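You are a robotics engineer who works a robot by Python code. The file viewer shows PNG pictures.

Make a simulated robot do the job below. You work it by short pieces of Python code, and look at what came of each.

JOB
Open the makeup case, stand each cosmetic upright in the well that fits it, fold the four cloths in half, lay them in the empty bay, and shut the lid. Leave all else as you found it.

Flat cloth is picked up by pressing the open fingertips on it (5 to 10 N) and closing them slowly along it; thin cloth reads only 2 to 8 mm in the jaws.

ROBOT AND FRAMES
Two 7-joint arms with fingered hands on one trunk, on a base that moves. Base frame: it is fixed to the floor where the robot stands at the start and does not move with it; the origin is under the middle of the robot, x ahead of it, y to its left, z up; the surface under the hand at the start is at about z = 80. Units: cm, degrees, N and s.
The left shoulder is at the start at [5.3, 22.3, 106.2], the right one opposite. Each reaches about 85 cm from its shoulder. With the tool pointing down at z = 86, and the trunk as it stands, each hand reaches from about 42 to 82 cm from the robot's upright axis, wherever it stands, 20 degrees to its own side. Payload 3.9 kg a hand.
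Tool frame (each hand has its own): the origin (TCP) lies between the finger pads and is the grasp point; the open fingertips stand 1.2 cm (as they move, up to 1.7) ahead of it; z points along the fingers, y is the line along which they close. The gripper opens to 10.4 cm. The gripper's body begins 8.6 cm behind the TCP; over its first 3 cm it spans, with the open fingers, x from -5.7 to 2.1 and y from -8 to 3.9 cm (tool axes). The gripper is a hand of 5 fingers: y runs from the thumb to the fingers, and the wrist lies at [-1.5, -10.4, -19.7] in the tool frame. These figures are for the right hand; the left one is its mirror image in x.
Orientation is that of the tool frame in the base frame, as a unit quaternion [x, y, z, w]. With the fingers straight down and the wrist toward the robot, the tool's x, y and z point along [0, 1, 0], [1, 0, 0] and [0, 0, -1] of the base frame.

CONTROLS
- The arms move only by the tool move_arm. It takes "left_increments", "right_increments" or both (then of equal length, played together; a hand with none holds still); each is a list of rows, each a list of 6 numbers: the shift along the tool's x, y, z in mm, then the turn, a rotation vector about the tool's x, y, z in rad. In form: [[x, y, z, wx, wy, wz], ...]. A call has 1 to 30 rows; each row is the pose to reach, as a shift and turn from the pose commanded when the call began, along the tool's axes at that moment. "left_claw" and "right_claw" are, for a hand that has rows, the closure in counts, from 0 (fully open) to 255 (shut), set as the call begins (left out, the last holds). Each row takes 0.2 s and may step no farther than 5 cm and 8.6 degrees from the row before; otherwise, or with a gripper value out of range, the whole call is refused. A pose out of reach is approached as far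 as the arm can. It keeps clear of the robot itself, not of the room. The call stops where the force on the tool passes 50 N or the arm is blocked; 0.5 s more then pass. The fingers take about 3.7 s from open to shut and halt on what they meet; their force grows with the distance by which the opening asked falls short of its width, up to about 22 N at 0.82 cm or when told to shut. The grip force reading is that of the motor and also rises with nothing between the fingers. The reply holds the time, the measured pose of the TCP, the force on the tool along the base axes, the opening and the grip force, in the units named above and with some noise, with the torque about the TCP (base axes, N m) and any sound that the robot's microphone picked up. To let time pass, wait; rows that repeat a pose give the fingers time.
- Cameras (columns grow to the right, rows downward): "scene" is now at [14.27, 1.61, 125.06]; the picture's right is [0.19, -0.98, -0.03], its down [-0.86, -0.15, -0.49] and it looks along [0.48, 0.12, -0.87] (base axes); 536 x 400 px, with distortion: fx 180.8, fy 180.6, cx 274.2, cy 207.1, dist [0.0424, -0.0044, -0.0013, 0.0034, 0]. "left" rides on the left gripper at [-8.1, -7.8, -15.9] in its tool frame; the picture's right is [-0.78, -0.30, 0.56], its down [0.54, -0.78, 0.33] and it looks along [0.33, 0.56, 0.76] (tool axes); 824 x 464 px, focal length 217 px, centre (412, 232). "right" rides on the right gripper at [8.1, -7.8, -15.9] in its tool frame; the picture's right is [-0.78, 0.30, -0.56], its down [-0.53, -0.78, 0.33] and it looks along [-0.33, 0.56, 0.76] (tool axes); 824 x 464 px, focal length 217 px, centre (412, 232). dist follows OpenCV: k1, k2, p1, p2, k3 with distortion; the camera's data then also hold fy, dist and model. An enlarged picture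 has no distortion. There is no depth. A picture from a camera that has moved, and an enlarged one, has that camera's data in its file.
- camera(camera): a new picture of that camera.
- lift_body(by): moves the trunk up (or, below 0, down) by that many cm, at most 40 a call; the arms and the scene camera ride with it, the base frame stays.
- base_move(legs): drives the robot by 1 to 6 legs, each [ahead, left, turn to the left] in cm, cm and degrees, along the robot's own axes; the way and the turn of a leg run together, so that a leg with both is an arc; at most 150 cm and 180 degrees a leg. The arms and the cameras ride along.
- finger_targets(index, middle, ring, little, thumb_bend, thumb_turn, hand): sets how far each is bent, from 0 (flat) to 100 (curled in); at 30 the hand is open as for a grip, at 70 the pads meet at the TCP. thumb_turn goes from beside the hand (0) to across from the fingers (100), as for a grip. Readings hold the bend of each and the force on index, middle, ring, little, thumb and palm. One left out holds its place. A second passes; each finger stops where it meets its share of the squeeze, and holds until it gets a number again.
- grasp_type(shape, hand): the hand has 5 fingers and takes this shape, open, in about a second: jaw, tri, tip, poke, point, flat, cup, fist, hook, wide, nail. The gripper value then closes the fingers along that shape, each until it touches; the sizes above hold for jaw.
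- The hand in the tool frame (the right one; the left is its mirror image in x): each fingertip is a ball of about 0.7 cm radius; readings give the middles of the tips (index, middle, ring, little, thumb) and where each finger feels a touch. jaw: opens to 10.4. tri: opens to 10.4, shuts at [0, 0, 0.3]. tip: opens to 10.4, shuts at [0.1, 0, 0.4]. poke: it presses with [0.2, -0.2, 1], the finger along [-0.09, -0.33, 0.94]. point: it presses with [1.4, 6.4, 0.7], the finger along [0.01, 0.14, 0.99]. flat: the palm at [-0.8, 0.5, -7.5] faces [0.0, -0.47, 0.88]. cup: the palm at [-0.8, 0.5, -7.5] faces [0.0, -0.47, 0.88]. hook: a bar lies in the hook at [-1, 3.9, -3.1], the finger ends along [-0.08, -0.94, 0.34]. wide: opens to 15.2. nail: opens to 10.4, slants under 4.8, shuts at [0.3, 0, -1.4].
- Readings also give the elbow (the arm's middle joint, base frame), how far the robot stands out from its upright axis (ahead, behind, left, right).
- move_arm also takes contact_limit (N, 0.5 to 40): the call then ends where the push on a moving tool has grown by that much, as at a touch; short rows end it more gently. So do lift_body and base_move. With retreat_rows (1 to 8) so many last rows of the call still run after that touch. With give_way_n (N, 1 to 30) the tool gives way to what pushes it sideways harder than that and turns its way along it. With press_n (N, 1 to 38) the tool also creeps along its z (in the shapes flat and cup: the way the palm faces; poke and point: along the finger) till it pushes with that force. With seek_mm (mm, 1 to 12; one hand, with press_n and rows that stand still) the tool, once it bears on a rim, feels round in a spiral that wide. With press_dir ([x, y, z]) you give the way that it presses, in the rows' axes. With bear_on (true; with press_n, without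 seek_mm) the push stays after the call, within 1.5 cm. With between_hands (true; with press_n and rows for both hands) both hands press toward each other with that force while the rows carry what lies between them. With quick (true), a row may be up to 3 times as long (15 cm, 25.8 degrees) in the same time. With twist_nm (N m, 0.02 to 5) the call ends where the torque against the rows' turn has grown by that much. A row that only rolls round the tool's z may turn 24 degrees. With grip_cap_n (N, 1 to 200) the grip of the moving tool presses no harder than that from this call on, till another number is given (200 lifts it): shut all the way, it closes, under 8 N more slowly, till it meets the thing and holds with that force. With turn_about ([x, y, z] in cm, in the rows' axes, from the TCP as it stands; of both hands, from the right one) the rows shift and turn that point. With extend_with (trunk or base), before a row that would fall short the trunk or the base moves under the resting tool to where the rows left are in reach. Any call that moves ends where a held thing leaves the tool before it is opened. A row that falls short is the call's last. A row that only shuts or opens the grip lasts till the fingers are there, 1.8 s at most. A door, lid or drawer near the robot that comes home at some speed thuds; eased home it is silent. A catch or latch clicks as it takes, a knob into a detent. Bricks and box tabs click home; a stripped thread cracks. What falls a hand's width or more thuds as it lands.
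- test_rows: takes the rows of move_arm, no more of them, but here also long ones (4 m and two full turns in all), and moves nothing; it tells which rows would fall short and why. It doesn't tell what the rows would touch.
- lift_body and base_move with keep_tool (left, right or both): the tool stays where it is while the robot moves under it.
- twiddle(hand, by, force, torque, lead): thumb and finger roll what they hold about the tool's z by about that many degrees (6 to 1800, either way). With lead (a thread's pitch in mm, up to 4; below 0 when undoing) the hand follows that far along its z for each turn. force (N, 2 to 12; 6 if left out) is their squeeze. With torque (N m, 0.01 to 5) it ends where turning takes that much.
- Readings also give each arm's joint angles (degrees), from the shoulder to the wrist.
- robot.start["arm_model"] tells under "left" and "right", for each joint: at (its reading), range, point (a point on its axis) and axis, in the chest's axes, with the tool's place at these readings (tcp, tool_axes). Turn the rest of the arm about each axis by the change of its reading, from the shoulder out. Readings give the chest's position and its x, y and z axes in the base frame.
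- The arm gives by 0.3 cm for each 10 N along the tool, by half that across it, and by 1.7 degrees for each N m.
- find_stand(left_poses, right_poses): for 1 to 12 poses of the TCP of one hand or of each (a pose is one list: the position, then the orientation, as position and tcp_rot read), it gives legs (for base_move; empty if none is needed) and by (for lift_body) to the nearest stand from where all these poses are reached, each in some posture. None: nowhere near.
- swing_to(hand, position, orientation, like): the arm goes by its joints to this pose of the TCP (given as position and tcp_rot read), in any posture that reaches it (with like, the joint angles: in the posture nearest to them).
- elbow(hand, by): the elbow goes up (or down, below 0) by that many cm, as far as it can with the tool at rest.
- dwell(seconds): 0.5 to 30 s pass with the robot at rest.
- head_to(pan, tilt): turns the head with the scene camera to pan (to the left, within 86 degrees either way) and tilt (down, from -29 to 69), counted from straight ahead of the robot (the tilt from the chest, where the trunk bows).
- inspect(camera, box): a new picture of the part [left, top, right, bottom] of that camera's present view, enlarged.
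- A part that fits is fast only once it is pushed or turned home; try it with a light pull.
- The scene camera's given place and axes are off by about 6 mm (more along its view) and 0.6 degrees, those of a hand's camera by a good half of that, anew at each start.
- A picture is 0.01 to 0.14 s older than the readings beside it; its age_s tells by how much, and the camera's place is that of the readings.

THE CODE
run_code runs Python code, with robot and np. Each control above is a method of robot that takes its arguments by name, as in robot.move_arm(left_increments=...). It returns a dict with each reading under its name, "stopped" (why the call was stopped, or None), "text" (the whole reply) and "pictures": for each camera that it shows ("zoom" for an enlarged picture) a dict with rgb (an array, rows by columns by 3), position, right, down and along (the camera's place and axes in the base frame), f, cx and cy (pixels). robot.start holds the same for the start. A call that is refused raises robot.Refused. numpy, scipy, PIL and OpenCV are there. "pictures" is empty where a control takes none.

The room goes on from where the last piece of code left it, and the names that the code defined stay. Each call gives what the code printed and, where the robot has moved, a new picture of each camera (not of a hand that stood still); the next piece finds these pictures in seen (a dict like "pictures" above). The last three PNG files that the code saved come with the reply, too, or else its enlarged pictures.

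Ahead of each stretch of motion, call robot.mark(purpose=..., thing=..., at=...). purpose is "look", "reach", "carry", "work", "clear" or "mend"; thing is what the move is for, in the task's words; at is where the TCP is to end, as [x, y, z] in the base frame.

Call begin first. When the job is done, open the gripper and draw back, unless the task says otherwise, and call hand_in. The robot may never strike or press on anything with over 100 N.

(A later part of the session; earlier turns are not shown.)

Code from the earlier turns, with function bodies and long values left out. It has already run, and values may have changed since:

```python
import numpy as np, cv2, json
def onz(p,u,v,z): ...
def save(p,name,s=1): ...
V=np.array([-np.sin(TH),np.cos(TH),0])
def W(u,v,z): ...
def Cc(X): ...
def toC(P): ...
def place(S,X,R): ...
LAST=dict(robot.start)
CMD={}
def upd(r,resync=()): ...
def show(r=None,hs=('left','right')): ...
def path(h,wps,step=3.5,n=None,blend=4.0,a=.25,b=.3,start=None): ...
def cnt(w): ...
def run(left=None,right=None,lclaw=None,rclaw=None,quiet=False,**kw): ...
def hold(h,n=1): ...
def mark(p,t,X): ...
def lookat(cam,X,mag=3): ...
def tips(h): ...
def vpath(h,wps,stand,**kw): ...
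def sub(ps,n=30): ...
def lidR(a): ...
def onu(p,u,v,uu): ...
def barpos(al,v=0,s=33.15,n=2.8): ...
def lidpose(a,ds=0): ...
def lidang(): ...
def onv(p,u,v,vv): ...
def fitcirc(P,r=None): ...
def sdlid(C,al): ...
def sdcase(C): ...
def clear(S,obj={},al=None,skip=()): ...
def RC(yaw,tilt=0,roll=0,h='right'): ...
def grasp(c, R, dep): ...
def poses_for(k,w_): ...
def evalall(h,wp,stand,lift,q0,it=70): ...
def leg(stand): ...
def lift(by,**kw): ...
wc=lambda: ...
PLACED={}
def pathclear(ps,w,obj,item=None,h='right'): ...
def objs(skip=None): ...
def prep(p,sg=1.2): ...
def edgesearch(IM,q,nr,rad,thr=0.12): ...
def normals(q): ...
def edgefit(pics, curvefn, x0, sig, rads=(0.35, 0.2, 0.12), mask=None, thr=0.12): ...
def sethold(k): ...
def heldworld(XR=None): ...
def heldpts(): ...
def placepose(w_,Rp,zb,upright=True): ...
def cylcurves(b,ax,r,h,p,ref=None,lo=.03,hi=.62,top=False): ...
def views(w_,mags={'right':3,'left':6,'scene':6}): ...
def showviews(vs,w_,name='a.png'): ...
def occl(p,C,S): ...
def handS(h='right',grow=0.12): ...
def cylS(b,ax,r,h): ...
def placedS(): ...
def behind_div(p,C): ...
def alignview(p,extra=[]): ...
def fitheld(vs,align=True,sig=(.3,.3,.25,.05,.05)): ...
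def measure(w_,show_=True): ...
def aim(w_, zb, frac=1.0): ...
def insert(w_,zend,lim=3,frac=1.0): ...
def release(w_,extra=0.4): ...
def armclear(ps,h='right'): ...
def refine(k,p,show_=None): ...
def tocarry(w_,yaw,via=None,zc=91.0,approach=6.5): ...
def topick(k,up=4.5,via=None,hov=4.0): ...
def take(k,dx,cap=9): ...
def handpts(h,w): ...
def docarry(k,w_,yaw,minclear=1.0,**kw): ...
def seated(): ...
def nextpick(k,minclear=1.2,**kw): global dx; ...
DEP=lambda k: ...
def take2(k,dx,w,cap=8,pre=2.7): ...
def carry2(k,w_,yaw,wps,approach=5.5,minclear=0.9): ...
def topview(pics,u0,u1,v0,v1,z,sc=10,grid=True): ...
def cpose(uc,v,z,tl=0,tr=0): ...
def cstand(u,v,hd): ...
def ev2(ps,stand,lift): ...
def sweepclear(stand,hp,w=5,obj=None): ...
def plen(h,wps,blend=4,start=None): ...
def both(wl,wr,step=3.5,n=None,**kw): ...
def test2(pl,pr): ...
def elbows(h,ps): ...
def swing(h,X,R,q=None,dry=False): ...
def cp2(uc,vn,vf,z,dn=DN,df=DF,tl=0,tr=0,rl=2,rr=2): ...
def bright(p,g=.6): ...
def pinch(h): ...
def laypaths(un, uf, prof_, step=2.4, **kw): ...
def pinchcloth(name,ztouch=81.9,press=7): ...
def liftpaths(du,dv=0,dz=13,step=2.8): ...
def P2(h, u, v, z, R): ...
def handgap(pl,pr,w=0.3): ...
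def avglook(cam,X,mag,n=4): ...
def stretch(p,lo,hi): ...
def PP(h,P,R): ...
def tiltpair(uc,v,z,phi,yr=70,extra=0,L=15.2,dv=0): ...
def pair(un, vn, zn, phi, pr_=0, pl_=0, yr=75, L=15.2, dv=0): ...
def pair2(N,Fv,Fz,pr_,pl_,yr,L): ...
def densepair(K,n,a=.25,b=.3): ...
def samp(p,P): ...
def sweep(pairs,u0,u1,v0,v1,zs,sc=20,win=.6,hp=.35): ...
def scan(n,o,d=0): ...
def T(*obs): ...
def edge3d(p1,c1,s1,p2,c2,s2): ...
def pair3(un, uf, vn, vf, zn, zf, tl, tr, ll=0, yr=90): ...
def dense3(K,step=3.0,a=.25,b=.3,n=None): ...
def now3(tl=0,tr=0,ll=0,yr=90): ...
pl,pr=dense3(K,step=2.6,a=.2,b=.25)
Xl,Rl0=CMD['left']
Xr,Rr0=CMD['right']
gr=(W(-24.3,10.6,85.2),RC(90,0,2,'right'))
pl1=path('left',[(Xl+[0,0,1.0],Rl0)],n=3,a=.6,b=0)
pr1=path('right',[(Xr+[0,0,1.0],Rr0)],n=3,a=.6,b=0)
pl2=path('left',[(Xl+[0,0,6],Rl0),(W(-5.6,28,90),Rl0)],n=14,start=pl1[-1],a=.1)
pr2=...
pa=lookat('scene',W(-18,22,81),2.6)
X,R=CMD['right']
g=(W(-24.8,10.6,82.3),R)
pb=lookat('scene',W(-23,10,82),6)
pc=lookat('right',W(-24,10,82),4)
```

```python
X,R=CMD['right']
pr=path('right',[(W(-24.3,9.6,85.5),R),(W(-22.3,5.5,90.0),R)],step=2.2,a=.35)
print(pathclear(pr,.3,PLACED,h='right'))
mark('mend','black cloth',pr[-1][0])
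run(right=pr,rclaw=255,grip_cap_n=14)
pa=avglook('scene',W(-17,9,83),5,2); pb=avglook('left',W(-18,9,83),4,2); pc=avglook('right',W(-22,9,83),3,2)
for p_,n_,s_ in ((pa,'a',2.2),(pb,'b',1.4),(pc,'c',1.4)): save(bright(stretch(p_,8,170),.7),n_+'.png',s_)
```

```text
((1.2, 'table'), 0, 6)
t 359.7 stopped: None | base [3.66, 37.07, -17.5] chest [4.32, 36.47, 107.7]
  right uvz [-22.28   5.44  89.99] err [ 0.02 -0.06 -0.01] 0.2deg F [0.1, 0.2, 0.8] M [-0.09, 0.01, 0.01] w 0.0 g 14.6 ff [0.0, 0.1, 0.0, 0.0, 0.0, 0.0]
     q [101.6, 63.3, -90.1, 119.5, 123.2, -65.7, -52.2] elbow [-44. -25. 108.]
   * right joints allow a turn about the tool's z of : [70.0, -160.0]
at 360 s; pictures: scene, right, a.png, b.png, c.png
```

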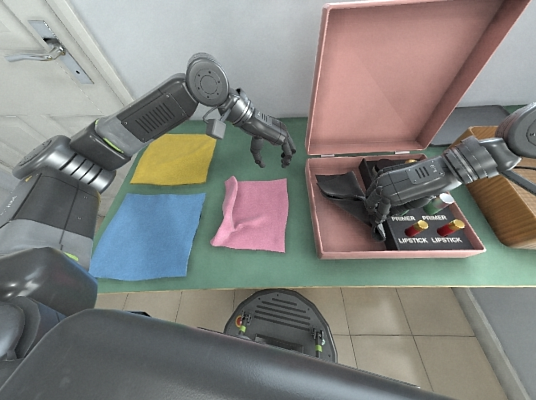

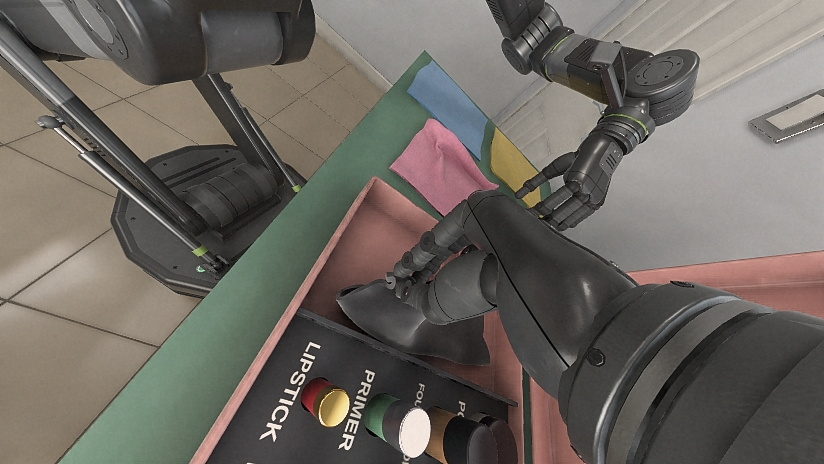

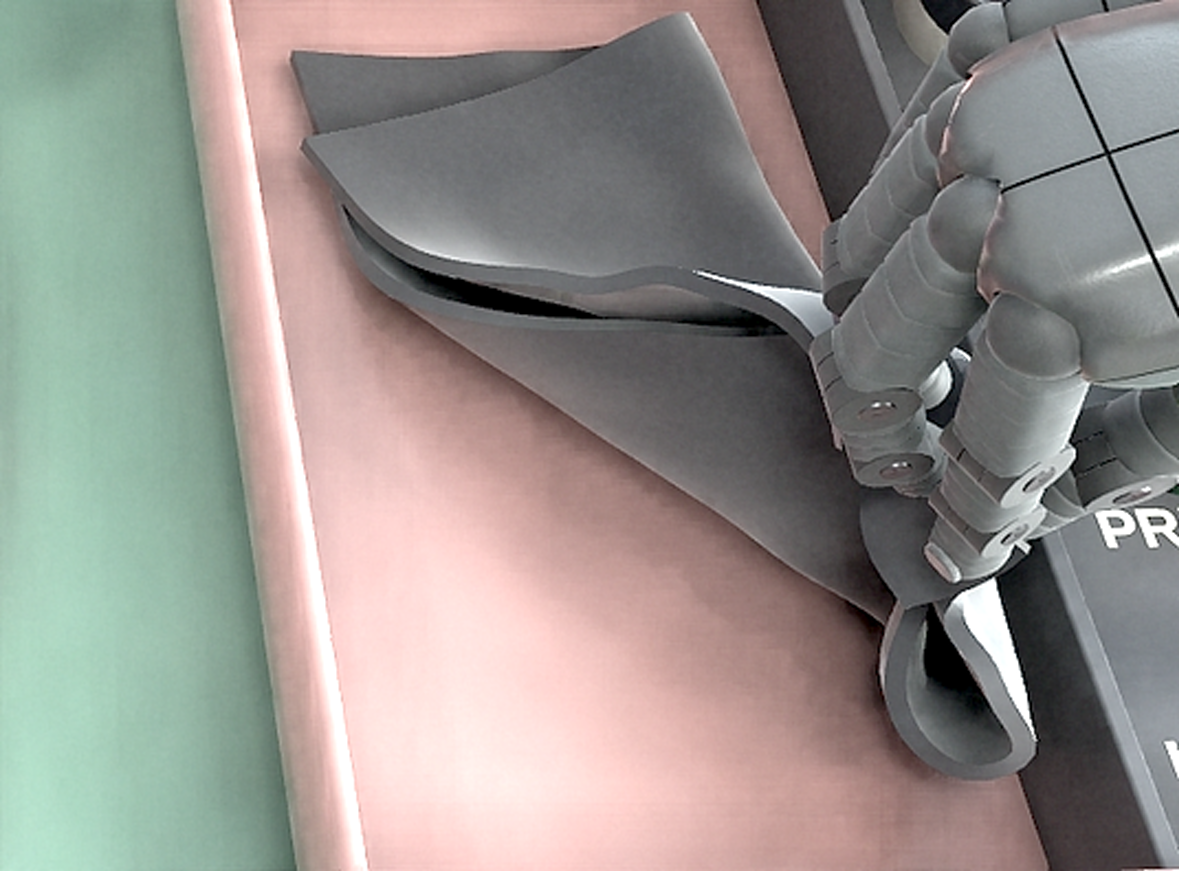

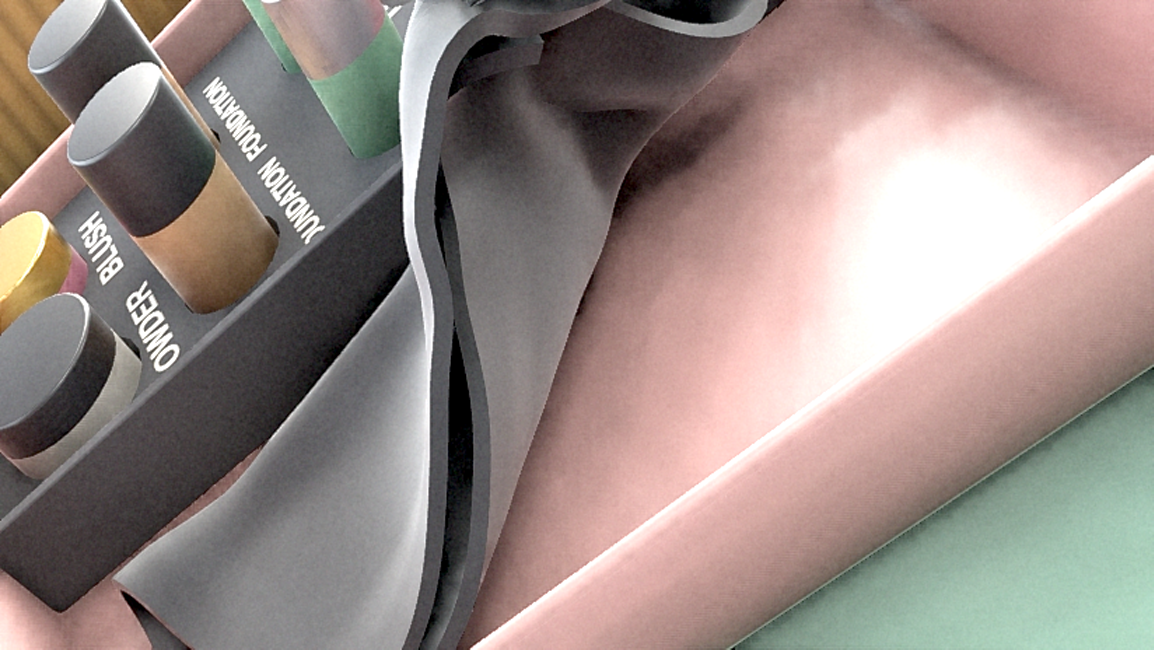

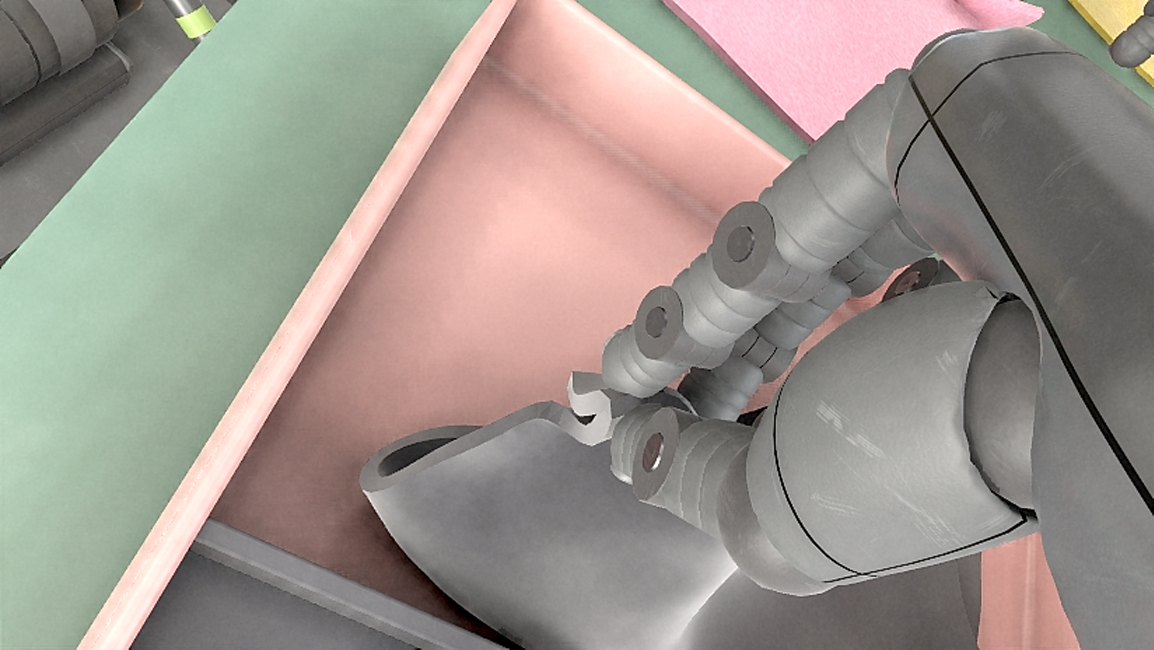

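```python
print(toC(tips('right')),LAST['right_touch'],[ (k,LAST[k]) for k in LAST if 'bend' in k or 'finger' in k])
pa=avglook('scene',W(-21,6,89),6,3); pb=avglook('left',W(-21,6,88),6,4); pc=avglook('right',W(-22,5,89.5),6,2)
for p_,n_,s_ in ((pa,'a',2.2),(pb,'b',1.6),(pc,'c',1.4)): save(bright(stretch(p_,8,150),.7),n_+'.png',s_)
```

```text
[[-23.12   5.27  89.71]
 [-21.25   5.48  89.59]
 [-19.47   5.45  89.95]
 [-18.04   5.5   91.21]
 [-22.34   4.04  89.57]] [[0.51, 1.71, 0.39], [-0.91, 1.69, 0.49], None, None, [-0.1, -1.7, 0.25]] [('left_bend', [54.0, 54.0, 54.0, 54.0, 52.0, 100.0]), ('left_finger forces', [0.1, 0.1, 0.0, 0.1, 0.0, 0.1]), ('left_fingertips', [[-0.58, 2.89, 0.31], [1.11, 2.79, 0.4], [2.8, 2.84, 0.01], [4.31, 3.12, -1.22], [0.02, -2.95, 0.18]]), ('right_bend', [71.0, 71.0, 72.0, 72.0, 66.0, 100.0]), ('right_finger forces', [0.0, 0.1, 0.0, 0.0, 0.0, 0.0]), ('right_fingertips', [[0.84, -0.18, 0.28], [-1.03, 0.02, 0.4], [-2.81, 0.01, 0.03], [-4.23, 0.11, -1.23], [0.06, -1.42, 0.36]])]
at 360 s; pictures: a.png, b.png, c.png
```

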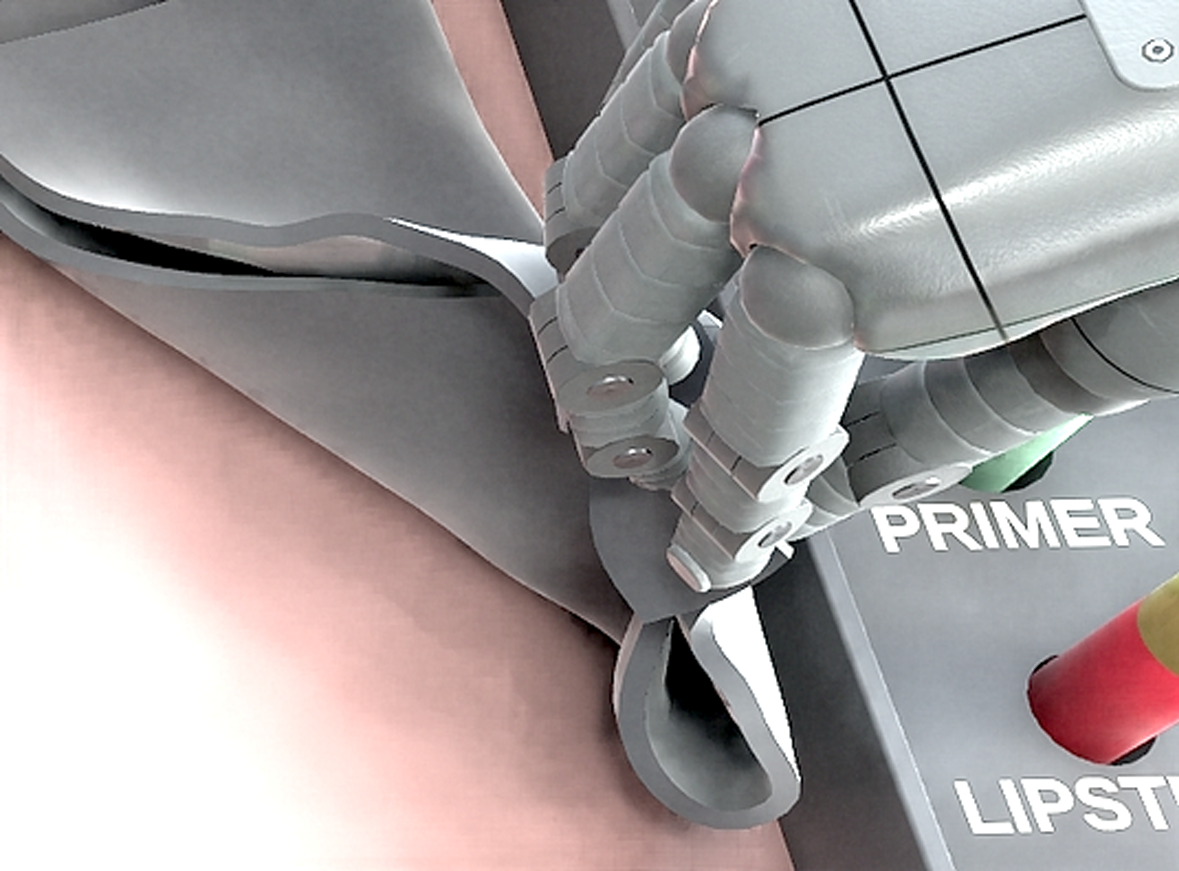

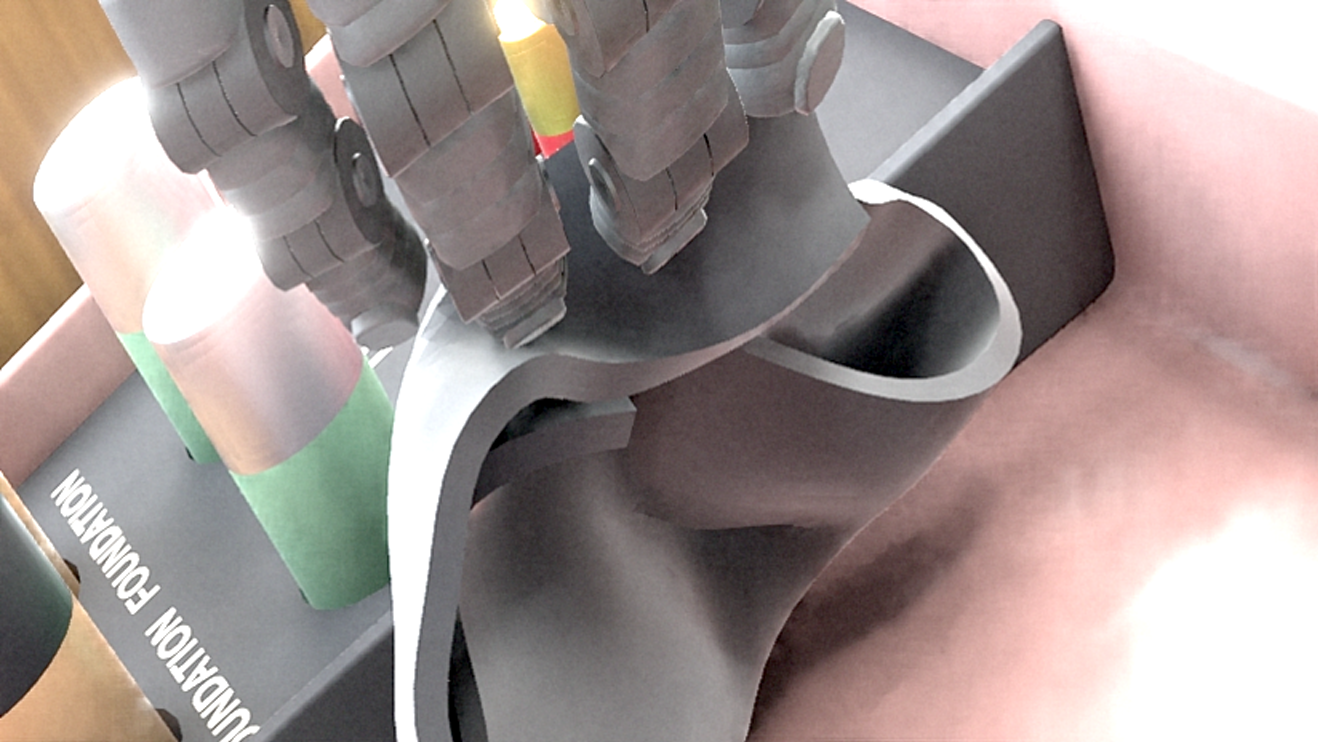

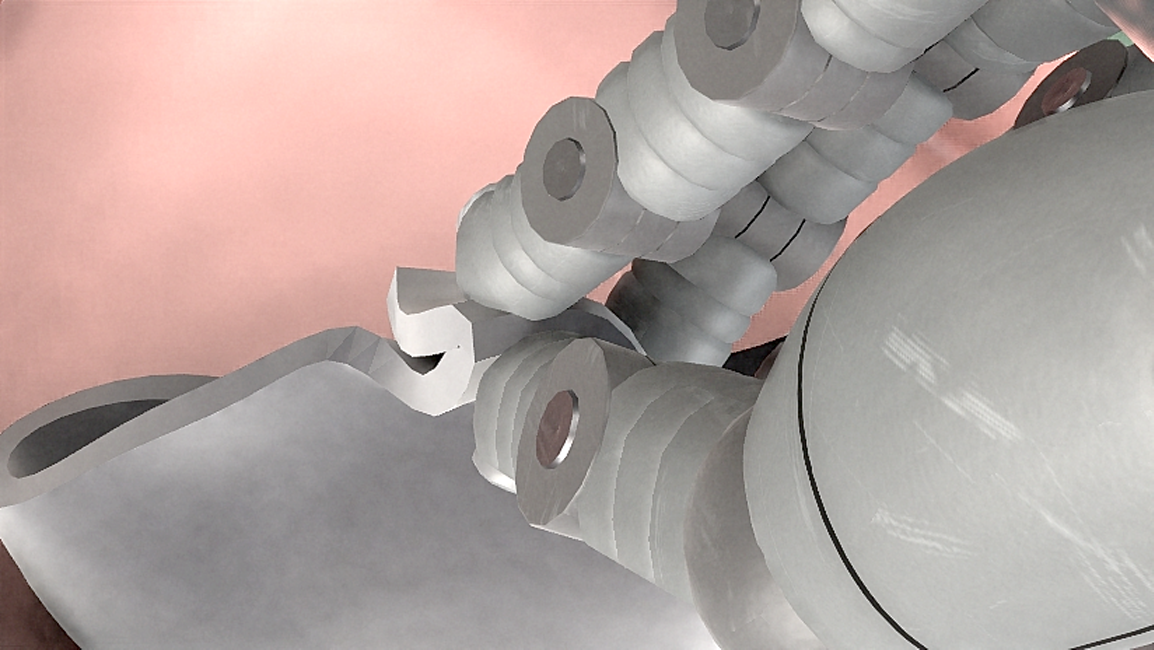

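```python
mark('mend','black cloth',CMD['right'][0])
r=robot.finger_targets(hand='right',middle=52,ring=50,little=50);upd(r);show(r,('right',))
print(toC(tips('right')),LAST['right_bend'])
pa=avglook('scene',W(-17,9,83),4.5,2); pb=avglook('left',W(-19,7,86),4,2); pc=avglook('right',W(-22,6,87),3,2)
for p_,n_,s_ in ((pa,'a',2.2),(pb,'b',1.4),(pc,'c',1.4)): save(bright(stretch(p_,8,170),.7),n_+'.png',s_)
```

```text
t 361.1 stopped: None | base [3.66, 37.07, -17.5] chest [4.32, 36.47, 107.7]
  right uvz [-22.29   5.45  89.96] err [ 0.01 -0.05 -0.04] 0.1deg F [-0.2, 0.0, 1.1] M [-0.08, -0.03, -0.02] w 0.0 g 0.1 ff [0.0, 0.0, 0.0, 0.1, 0.0, 0.0]
     q [101.6, 63.2, -90.1, 119.6, 123.1, -65.7, -52.1] elbow [-44. -25. 108.]
   * left_mean force : [0.01, 0.14, 0.21]
   * right_mean force : [0.06, 0.16, 0.94]
[[-23.28   5.4   89.63]
 [-21.26   6.97  89.51]
 [-19.66   6.73  90.03]
 [-17.8    7.38  91.  ]
 [-21.9    4.78  89.88]] [71.0, 63.0, 66.0, 60.0, 67.0, 100.0]
at 362 s; pictures: scene, a.png, b.png, c.png
```

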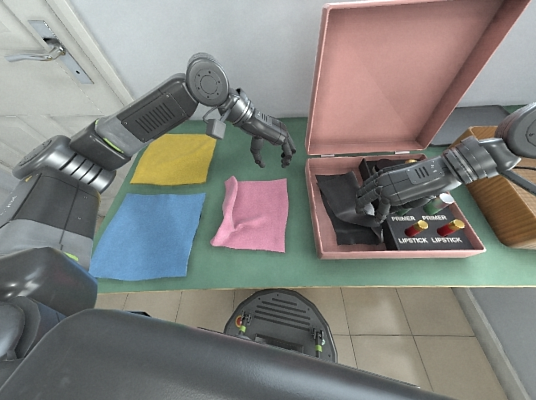

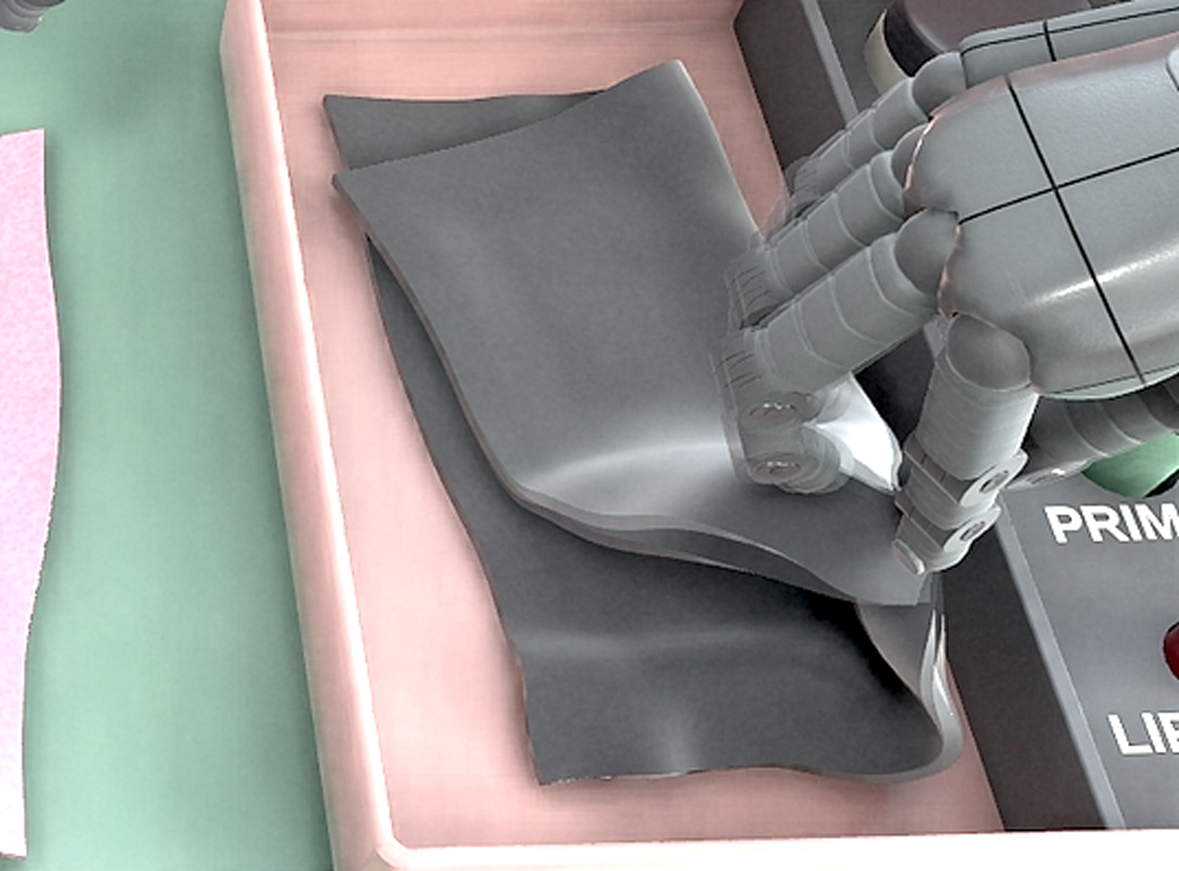

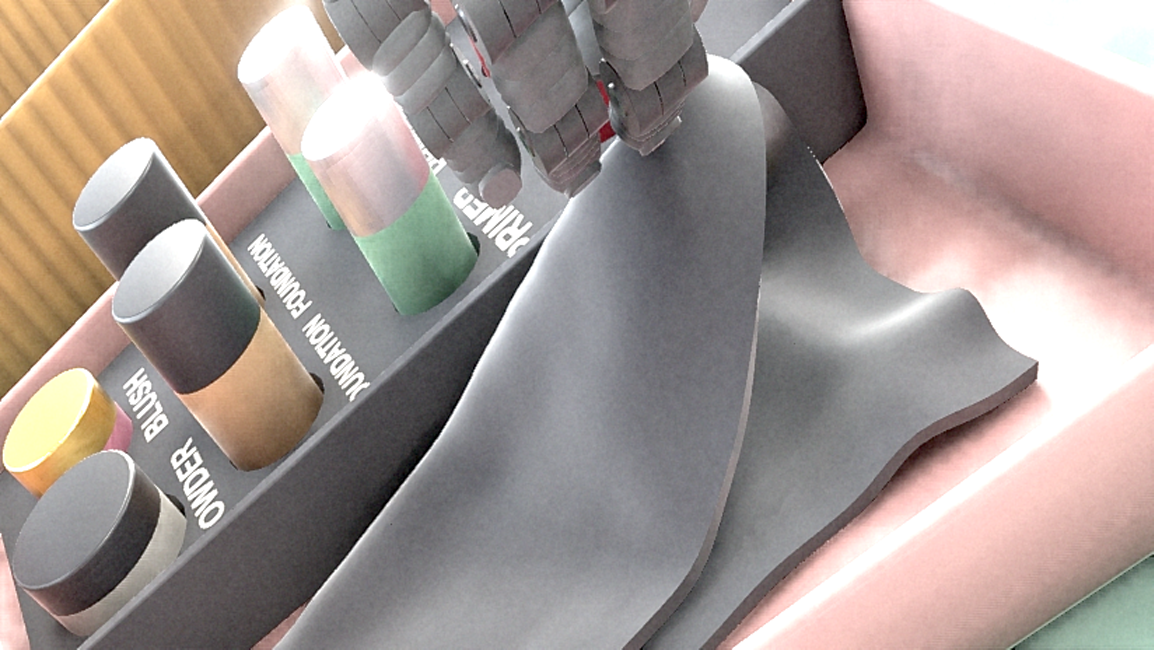

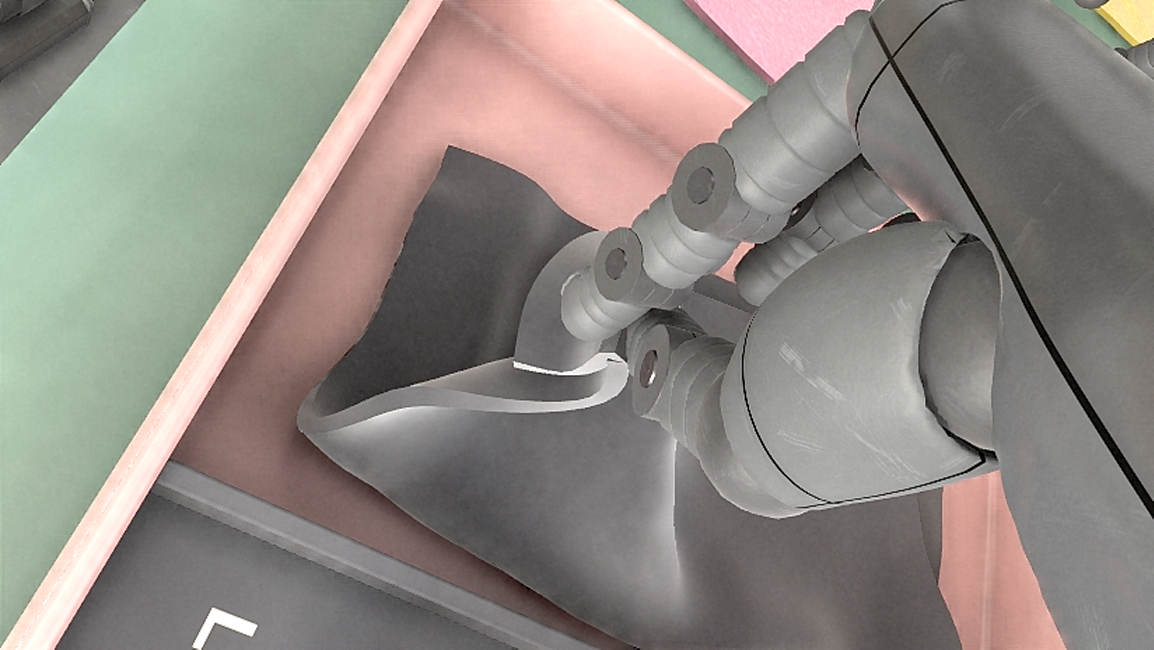

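```python
run(right=hold('right',5),rclaw=255,grip_cap_n=7)
print(toC(tips('right')))
pa=avglook('scene',W(-15,9,83),4.3,2); pb=avglook('left',W(-14,9,83),2.6,2); pc=avglook('right',W(-22,8,85),3,2)
for p_,n_,s_ in ((pa,'a',2),(pb,'b',1.3),(pc,'c',1.3)): save(bright(stretch(p_,8,170),.7),n_+'.png',s_)
```

```text
t 363.4 stopped: None | base [3.66, 37.07, -17.5] chest [4.31, 36.47, 107.7]
  right uvz [-22.29   5.45  89.96] err [ 0.01 -0.05 -0.04] 0.1deg F [0.0, 0.0, 1.2] M [-0.09, -0.01, -0.01] w 0.11 g 0.9 ff [0.0, 0.1, 0.0, 0.0, 0.0, 0.0]
     q [101.6, 63.2, -90.1, 119.6, 123.1, -65.7, -52.1] elbow [-44. -25. 108.]
   * left_mean force : [0.03, 0.14, 0.19]
   * right_mean force : [0.08, 0.05, 1.05]
   * right joints allow a turn about the tool's z of : [70.0, -160.0]
[[-22.94   5.03  89.74]
 [-21.17   6.32  89.54]
 [-19.56   6.27  89.98]
 [-18.05   7.06  91.23]
 [-22.16   4.01  89.58]]
at 363 s; pictures: scene, a.png, b.png, c.png
```

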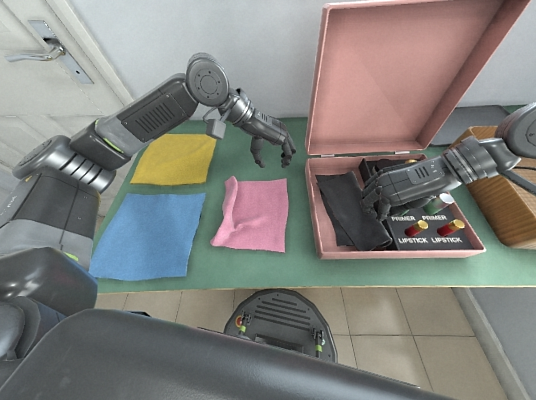

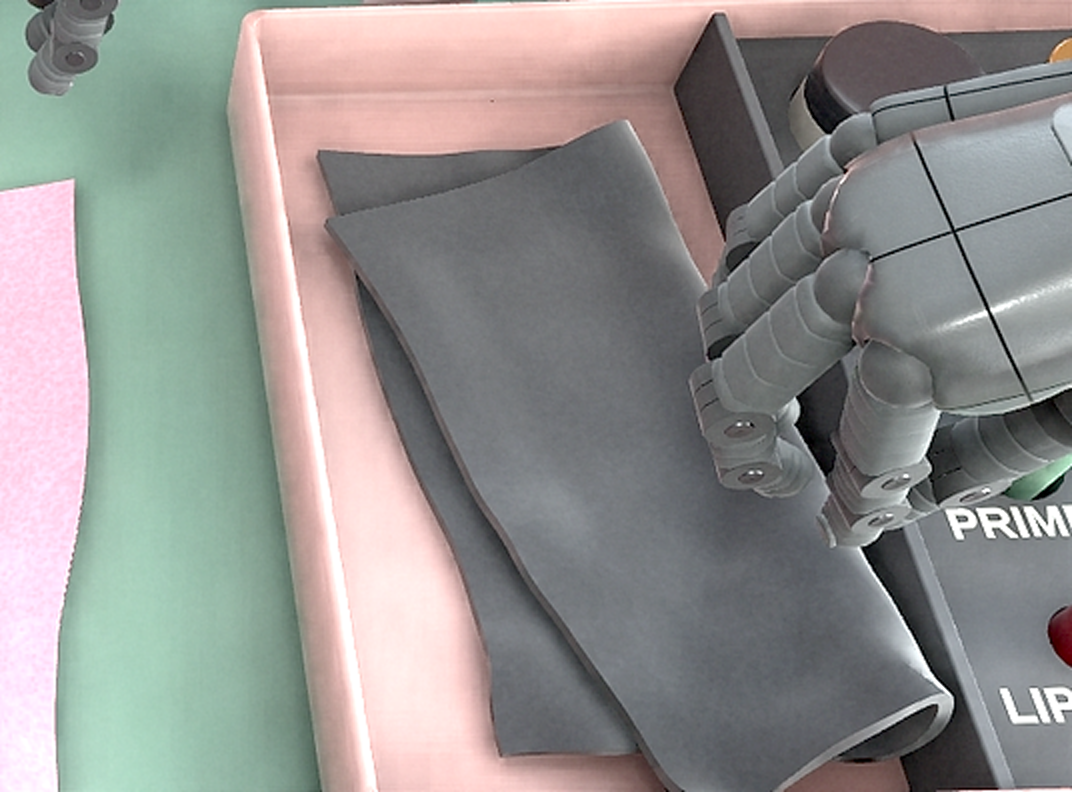

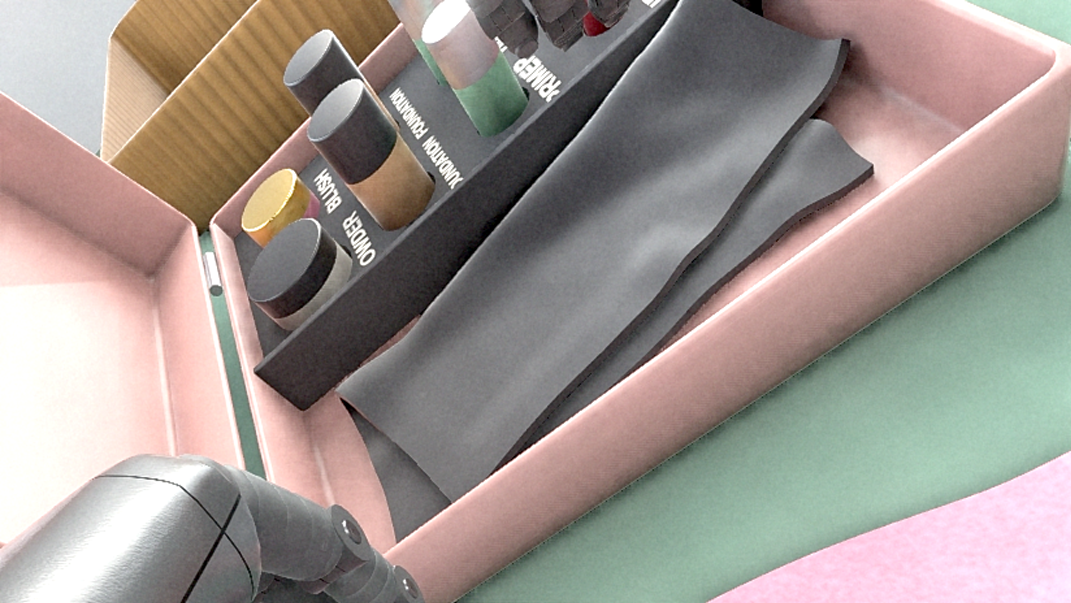

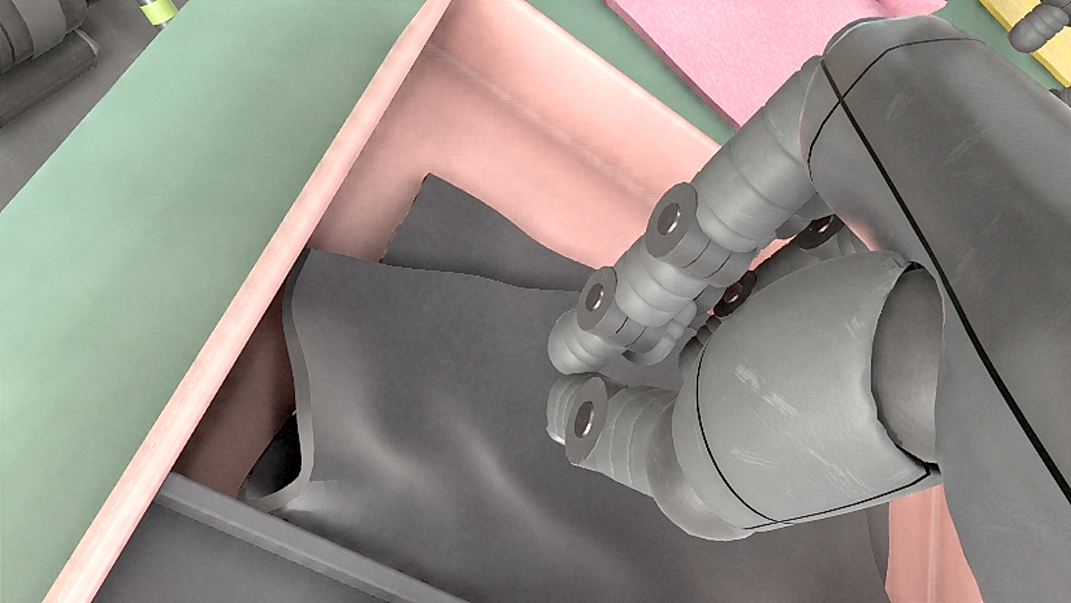

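```python
q1=avglook('scene',W(-25,8,82),5,2);save(bright(stretch(q1,8,170),.7),'a.png',2)
print('low far',Cc(onz(pa,319/2,151/2,81.0)),'top far',Cc(onz(pa,328/2,224/2,81.6)),Cc(onz(pa,328/2,224/2,82.0)))
print('low near',T((pa,498,752,2),(pc,429,174,1.3)),T((pa,498,752,2),(pb,872,168,1.3)))
print('top near',T((pb,848,42,1.3),(pc,308,249,1.3)))
print('fold far',T((pa,627,122,2),(pb,340,390,1.3)))
print('fold near',T((pa,950,697,2),(pc,262,505,1.3)))
for x,y in ((400,350),(470,485),(530,585),(620,705)): print('top edge',Cc(onz(pa,x/2,y/2,82.1)))
for x,y in ((380,365),(440,510),(480,620)): print('low edge',Cc(onz(pa,x/2,y/2,81.1)))
```

```text
low far [-2.65 14.47 81.  ] top far [-6.56 14.77 81.6 ] [-6.86 14.88 82.  ]
low near (array([-25.93,  12.22,  80.91]), [0.09, 0.09]) (array([-26.02,  12.22,  80.81]), [0.04, 0.04])
top near (array([-28.24,   7.3 ,  82.16]), [0.15, 0.15])
fold far (array([-2.88,  3.44, 82.25]), [0.11, 0.11])
fold near (array([-26.12,   0.49,  84.4 ]), [0.22, 0.22])
top edge [-12.36  13.22  82.1 ]
top edge [-17.58  11.81  82.1 ]
top edge [-21.13  10.61  82.1 ]
top edge [-25.07   8.75  82.1 ]
low edge [-12.3   13.68  81.1 ]
low edge [-17.95  12.6   81.1 ]
low edge [-21.83  12.02  81.1 ]
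at 363 s; pictures: a.png
```

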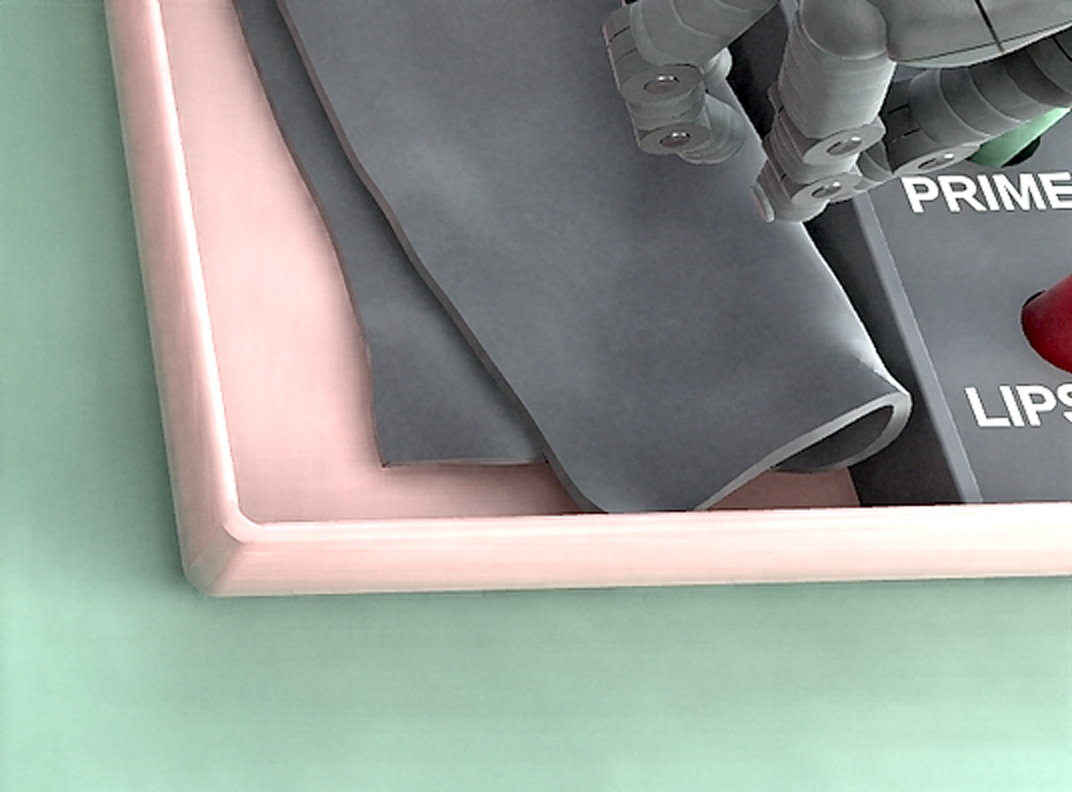

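```python
Tf,Tn,Lf,Ln=[np.array(x) for x in ((-6.6,14.8),(-28.6,7.2),(-2.65,14.5),(-26,12.2))]
ang=np.arctan2(*(Lf-Ln)[::-1])-np.arctan2(*(Tf-Tn)[::-1])
def slide(p,f):
    c,s=np.cos(ang*f),np.sin(ang*f);m0=(Tf+Tn)/2;m1=(Lf+Ln)/2
    return m0+(m1-m0)*f+np.array([[c,-s],[s,c]])@(np.array(p)-m0)
cl0,cr0=(-9.6,10.3),(-24.6,6.6)
def spose(f,zl,zr):
    a_=slide(cl0,f);b_=slide(cr0,f);y=np.degrees(ang)*f
    return (W(a_[0],a_[1],zl),RC(-80+y,0,2,'left')),(W(b_[0],b_[1],zr),RC(98+y,0,2,'right'))
for f in (0,.5,1):
    l_,r_=spose(f,82.8,82.8);print(Cc(l_[0]),Cc(r_[0]),clear(place(handpts('left',0),*l_),PLACED,skip=('table',)),clear(place(handpts('right',0),*r_),PLACED,skip=('table',)),handgap([l_],[r_]))
l_,r_=spose(0,84,84.3)
pl,pr=both([(W(-9,14,90.5),RC(-84,0,2,'left')),(l_[0]+[0,0,4],l_[1]),l_],[(r_[0]+[0,0,3],r_[1]),r_],step=2.8)
print(len(pl),test2(pl,pr)[:200],pathclear(pl,1.5,PLACED,h='left'),pathclear(pr,0,PLACED,h='right'),handgap(pl,pr).min())
mark('mend','black cloth',r_[0])
run(left=pl,right=pr,lclaw=255,rclaw=255,grip_cap_n=9)
print(toC(tips('left')),toC(tips('right')))
pa=avglook('scene',W(-15,9,83),4.3,1); pb=avglook('left',W(-8,11,82),2.6,1); pc=avglook('right',W(-24,8,82),3,1)
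for p_,n_,s_ in ((pa,'a',2),(pb,'b',1.3),(pc,'c',1.3)): save(bright(stretch(p_,8,170),.7),n_+'.png',s_)
```

```text
[-9.6 10.3 82.8] [-24.6   6.6  82.8] (3.1, 'case') (1.6, 'case') [7.2]
[-8.1  10.54 82.8 ] [-23.43   8.62  82.8 ] (2.6, 'case') (3.0, 'case') [7.2]
[-6.71 10.81 82.8 ] [-22.16  10.7   82.8 ] (1.4, 'case') (2.2, 'case') [7.2]
11 every row is in reach ((2.3, 'table'), 10, 11) ((1.9, 'case'), 9, 11) 7.1
t 366.9 stopped: None | base [3.66, 37.07, -17.5] chest [4.3, 36.38, 107.7]
  left uvz [-9.55 10.2  83.95] err [ 0.05 -0.11 -0.05] 0.3deg F [-0.1, 0.2, 0.3] M [-0.01, 0.0, 0.0] w 0.0 g 3.7 ff [0.0, 0.1, 0.0, 0.1, 0.0, 0.0]
     q [79.6, 18.2, -74.2, 98.1, 67.9, -62.9, 9.1] elbow [-13.  51.  98.]
  right uvz [-24.57   6.48  84.19] err [ 0.02 -0.12 -0.11] 0.2deg F [0.1, -0.5, 1.4] M [-0.03, -0.01, 0.0] w 0.15 g 2.9 ff [0.0, 0.1, 0.1, 0.0, 0.0, 0.1]
     q [95.9, 62.3, -94.6, 122.1, 118.9, -62.1, -60.1] elbow [-43. -25. 106.]
   * left joints allow a turn about the tool's z of : [140.0, -170.0]
   * right joints allow a turn about the tool's z of : [60.0, -160.0]
[[-10.05   9.68  83.39]
 [ -8.49  10.09  83.52]
 [ -6.73  10.23  83.96]
 [ -5.21  10.51  85.24]
 [ -9.65  10.71  83.75]] [[-25.17   6.58  83.83]
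 [-23.55   7.28  83.85]
 [-21.94   7.25  84.19]
 [-20.52   7.6   85.45]
 [-24.39   5.78  83.9 ]]
at 368 s; pictures: scene, right, left, a.png, b.png, c.png
```

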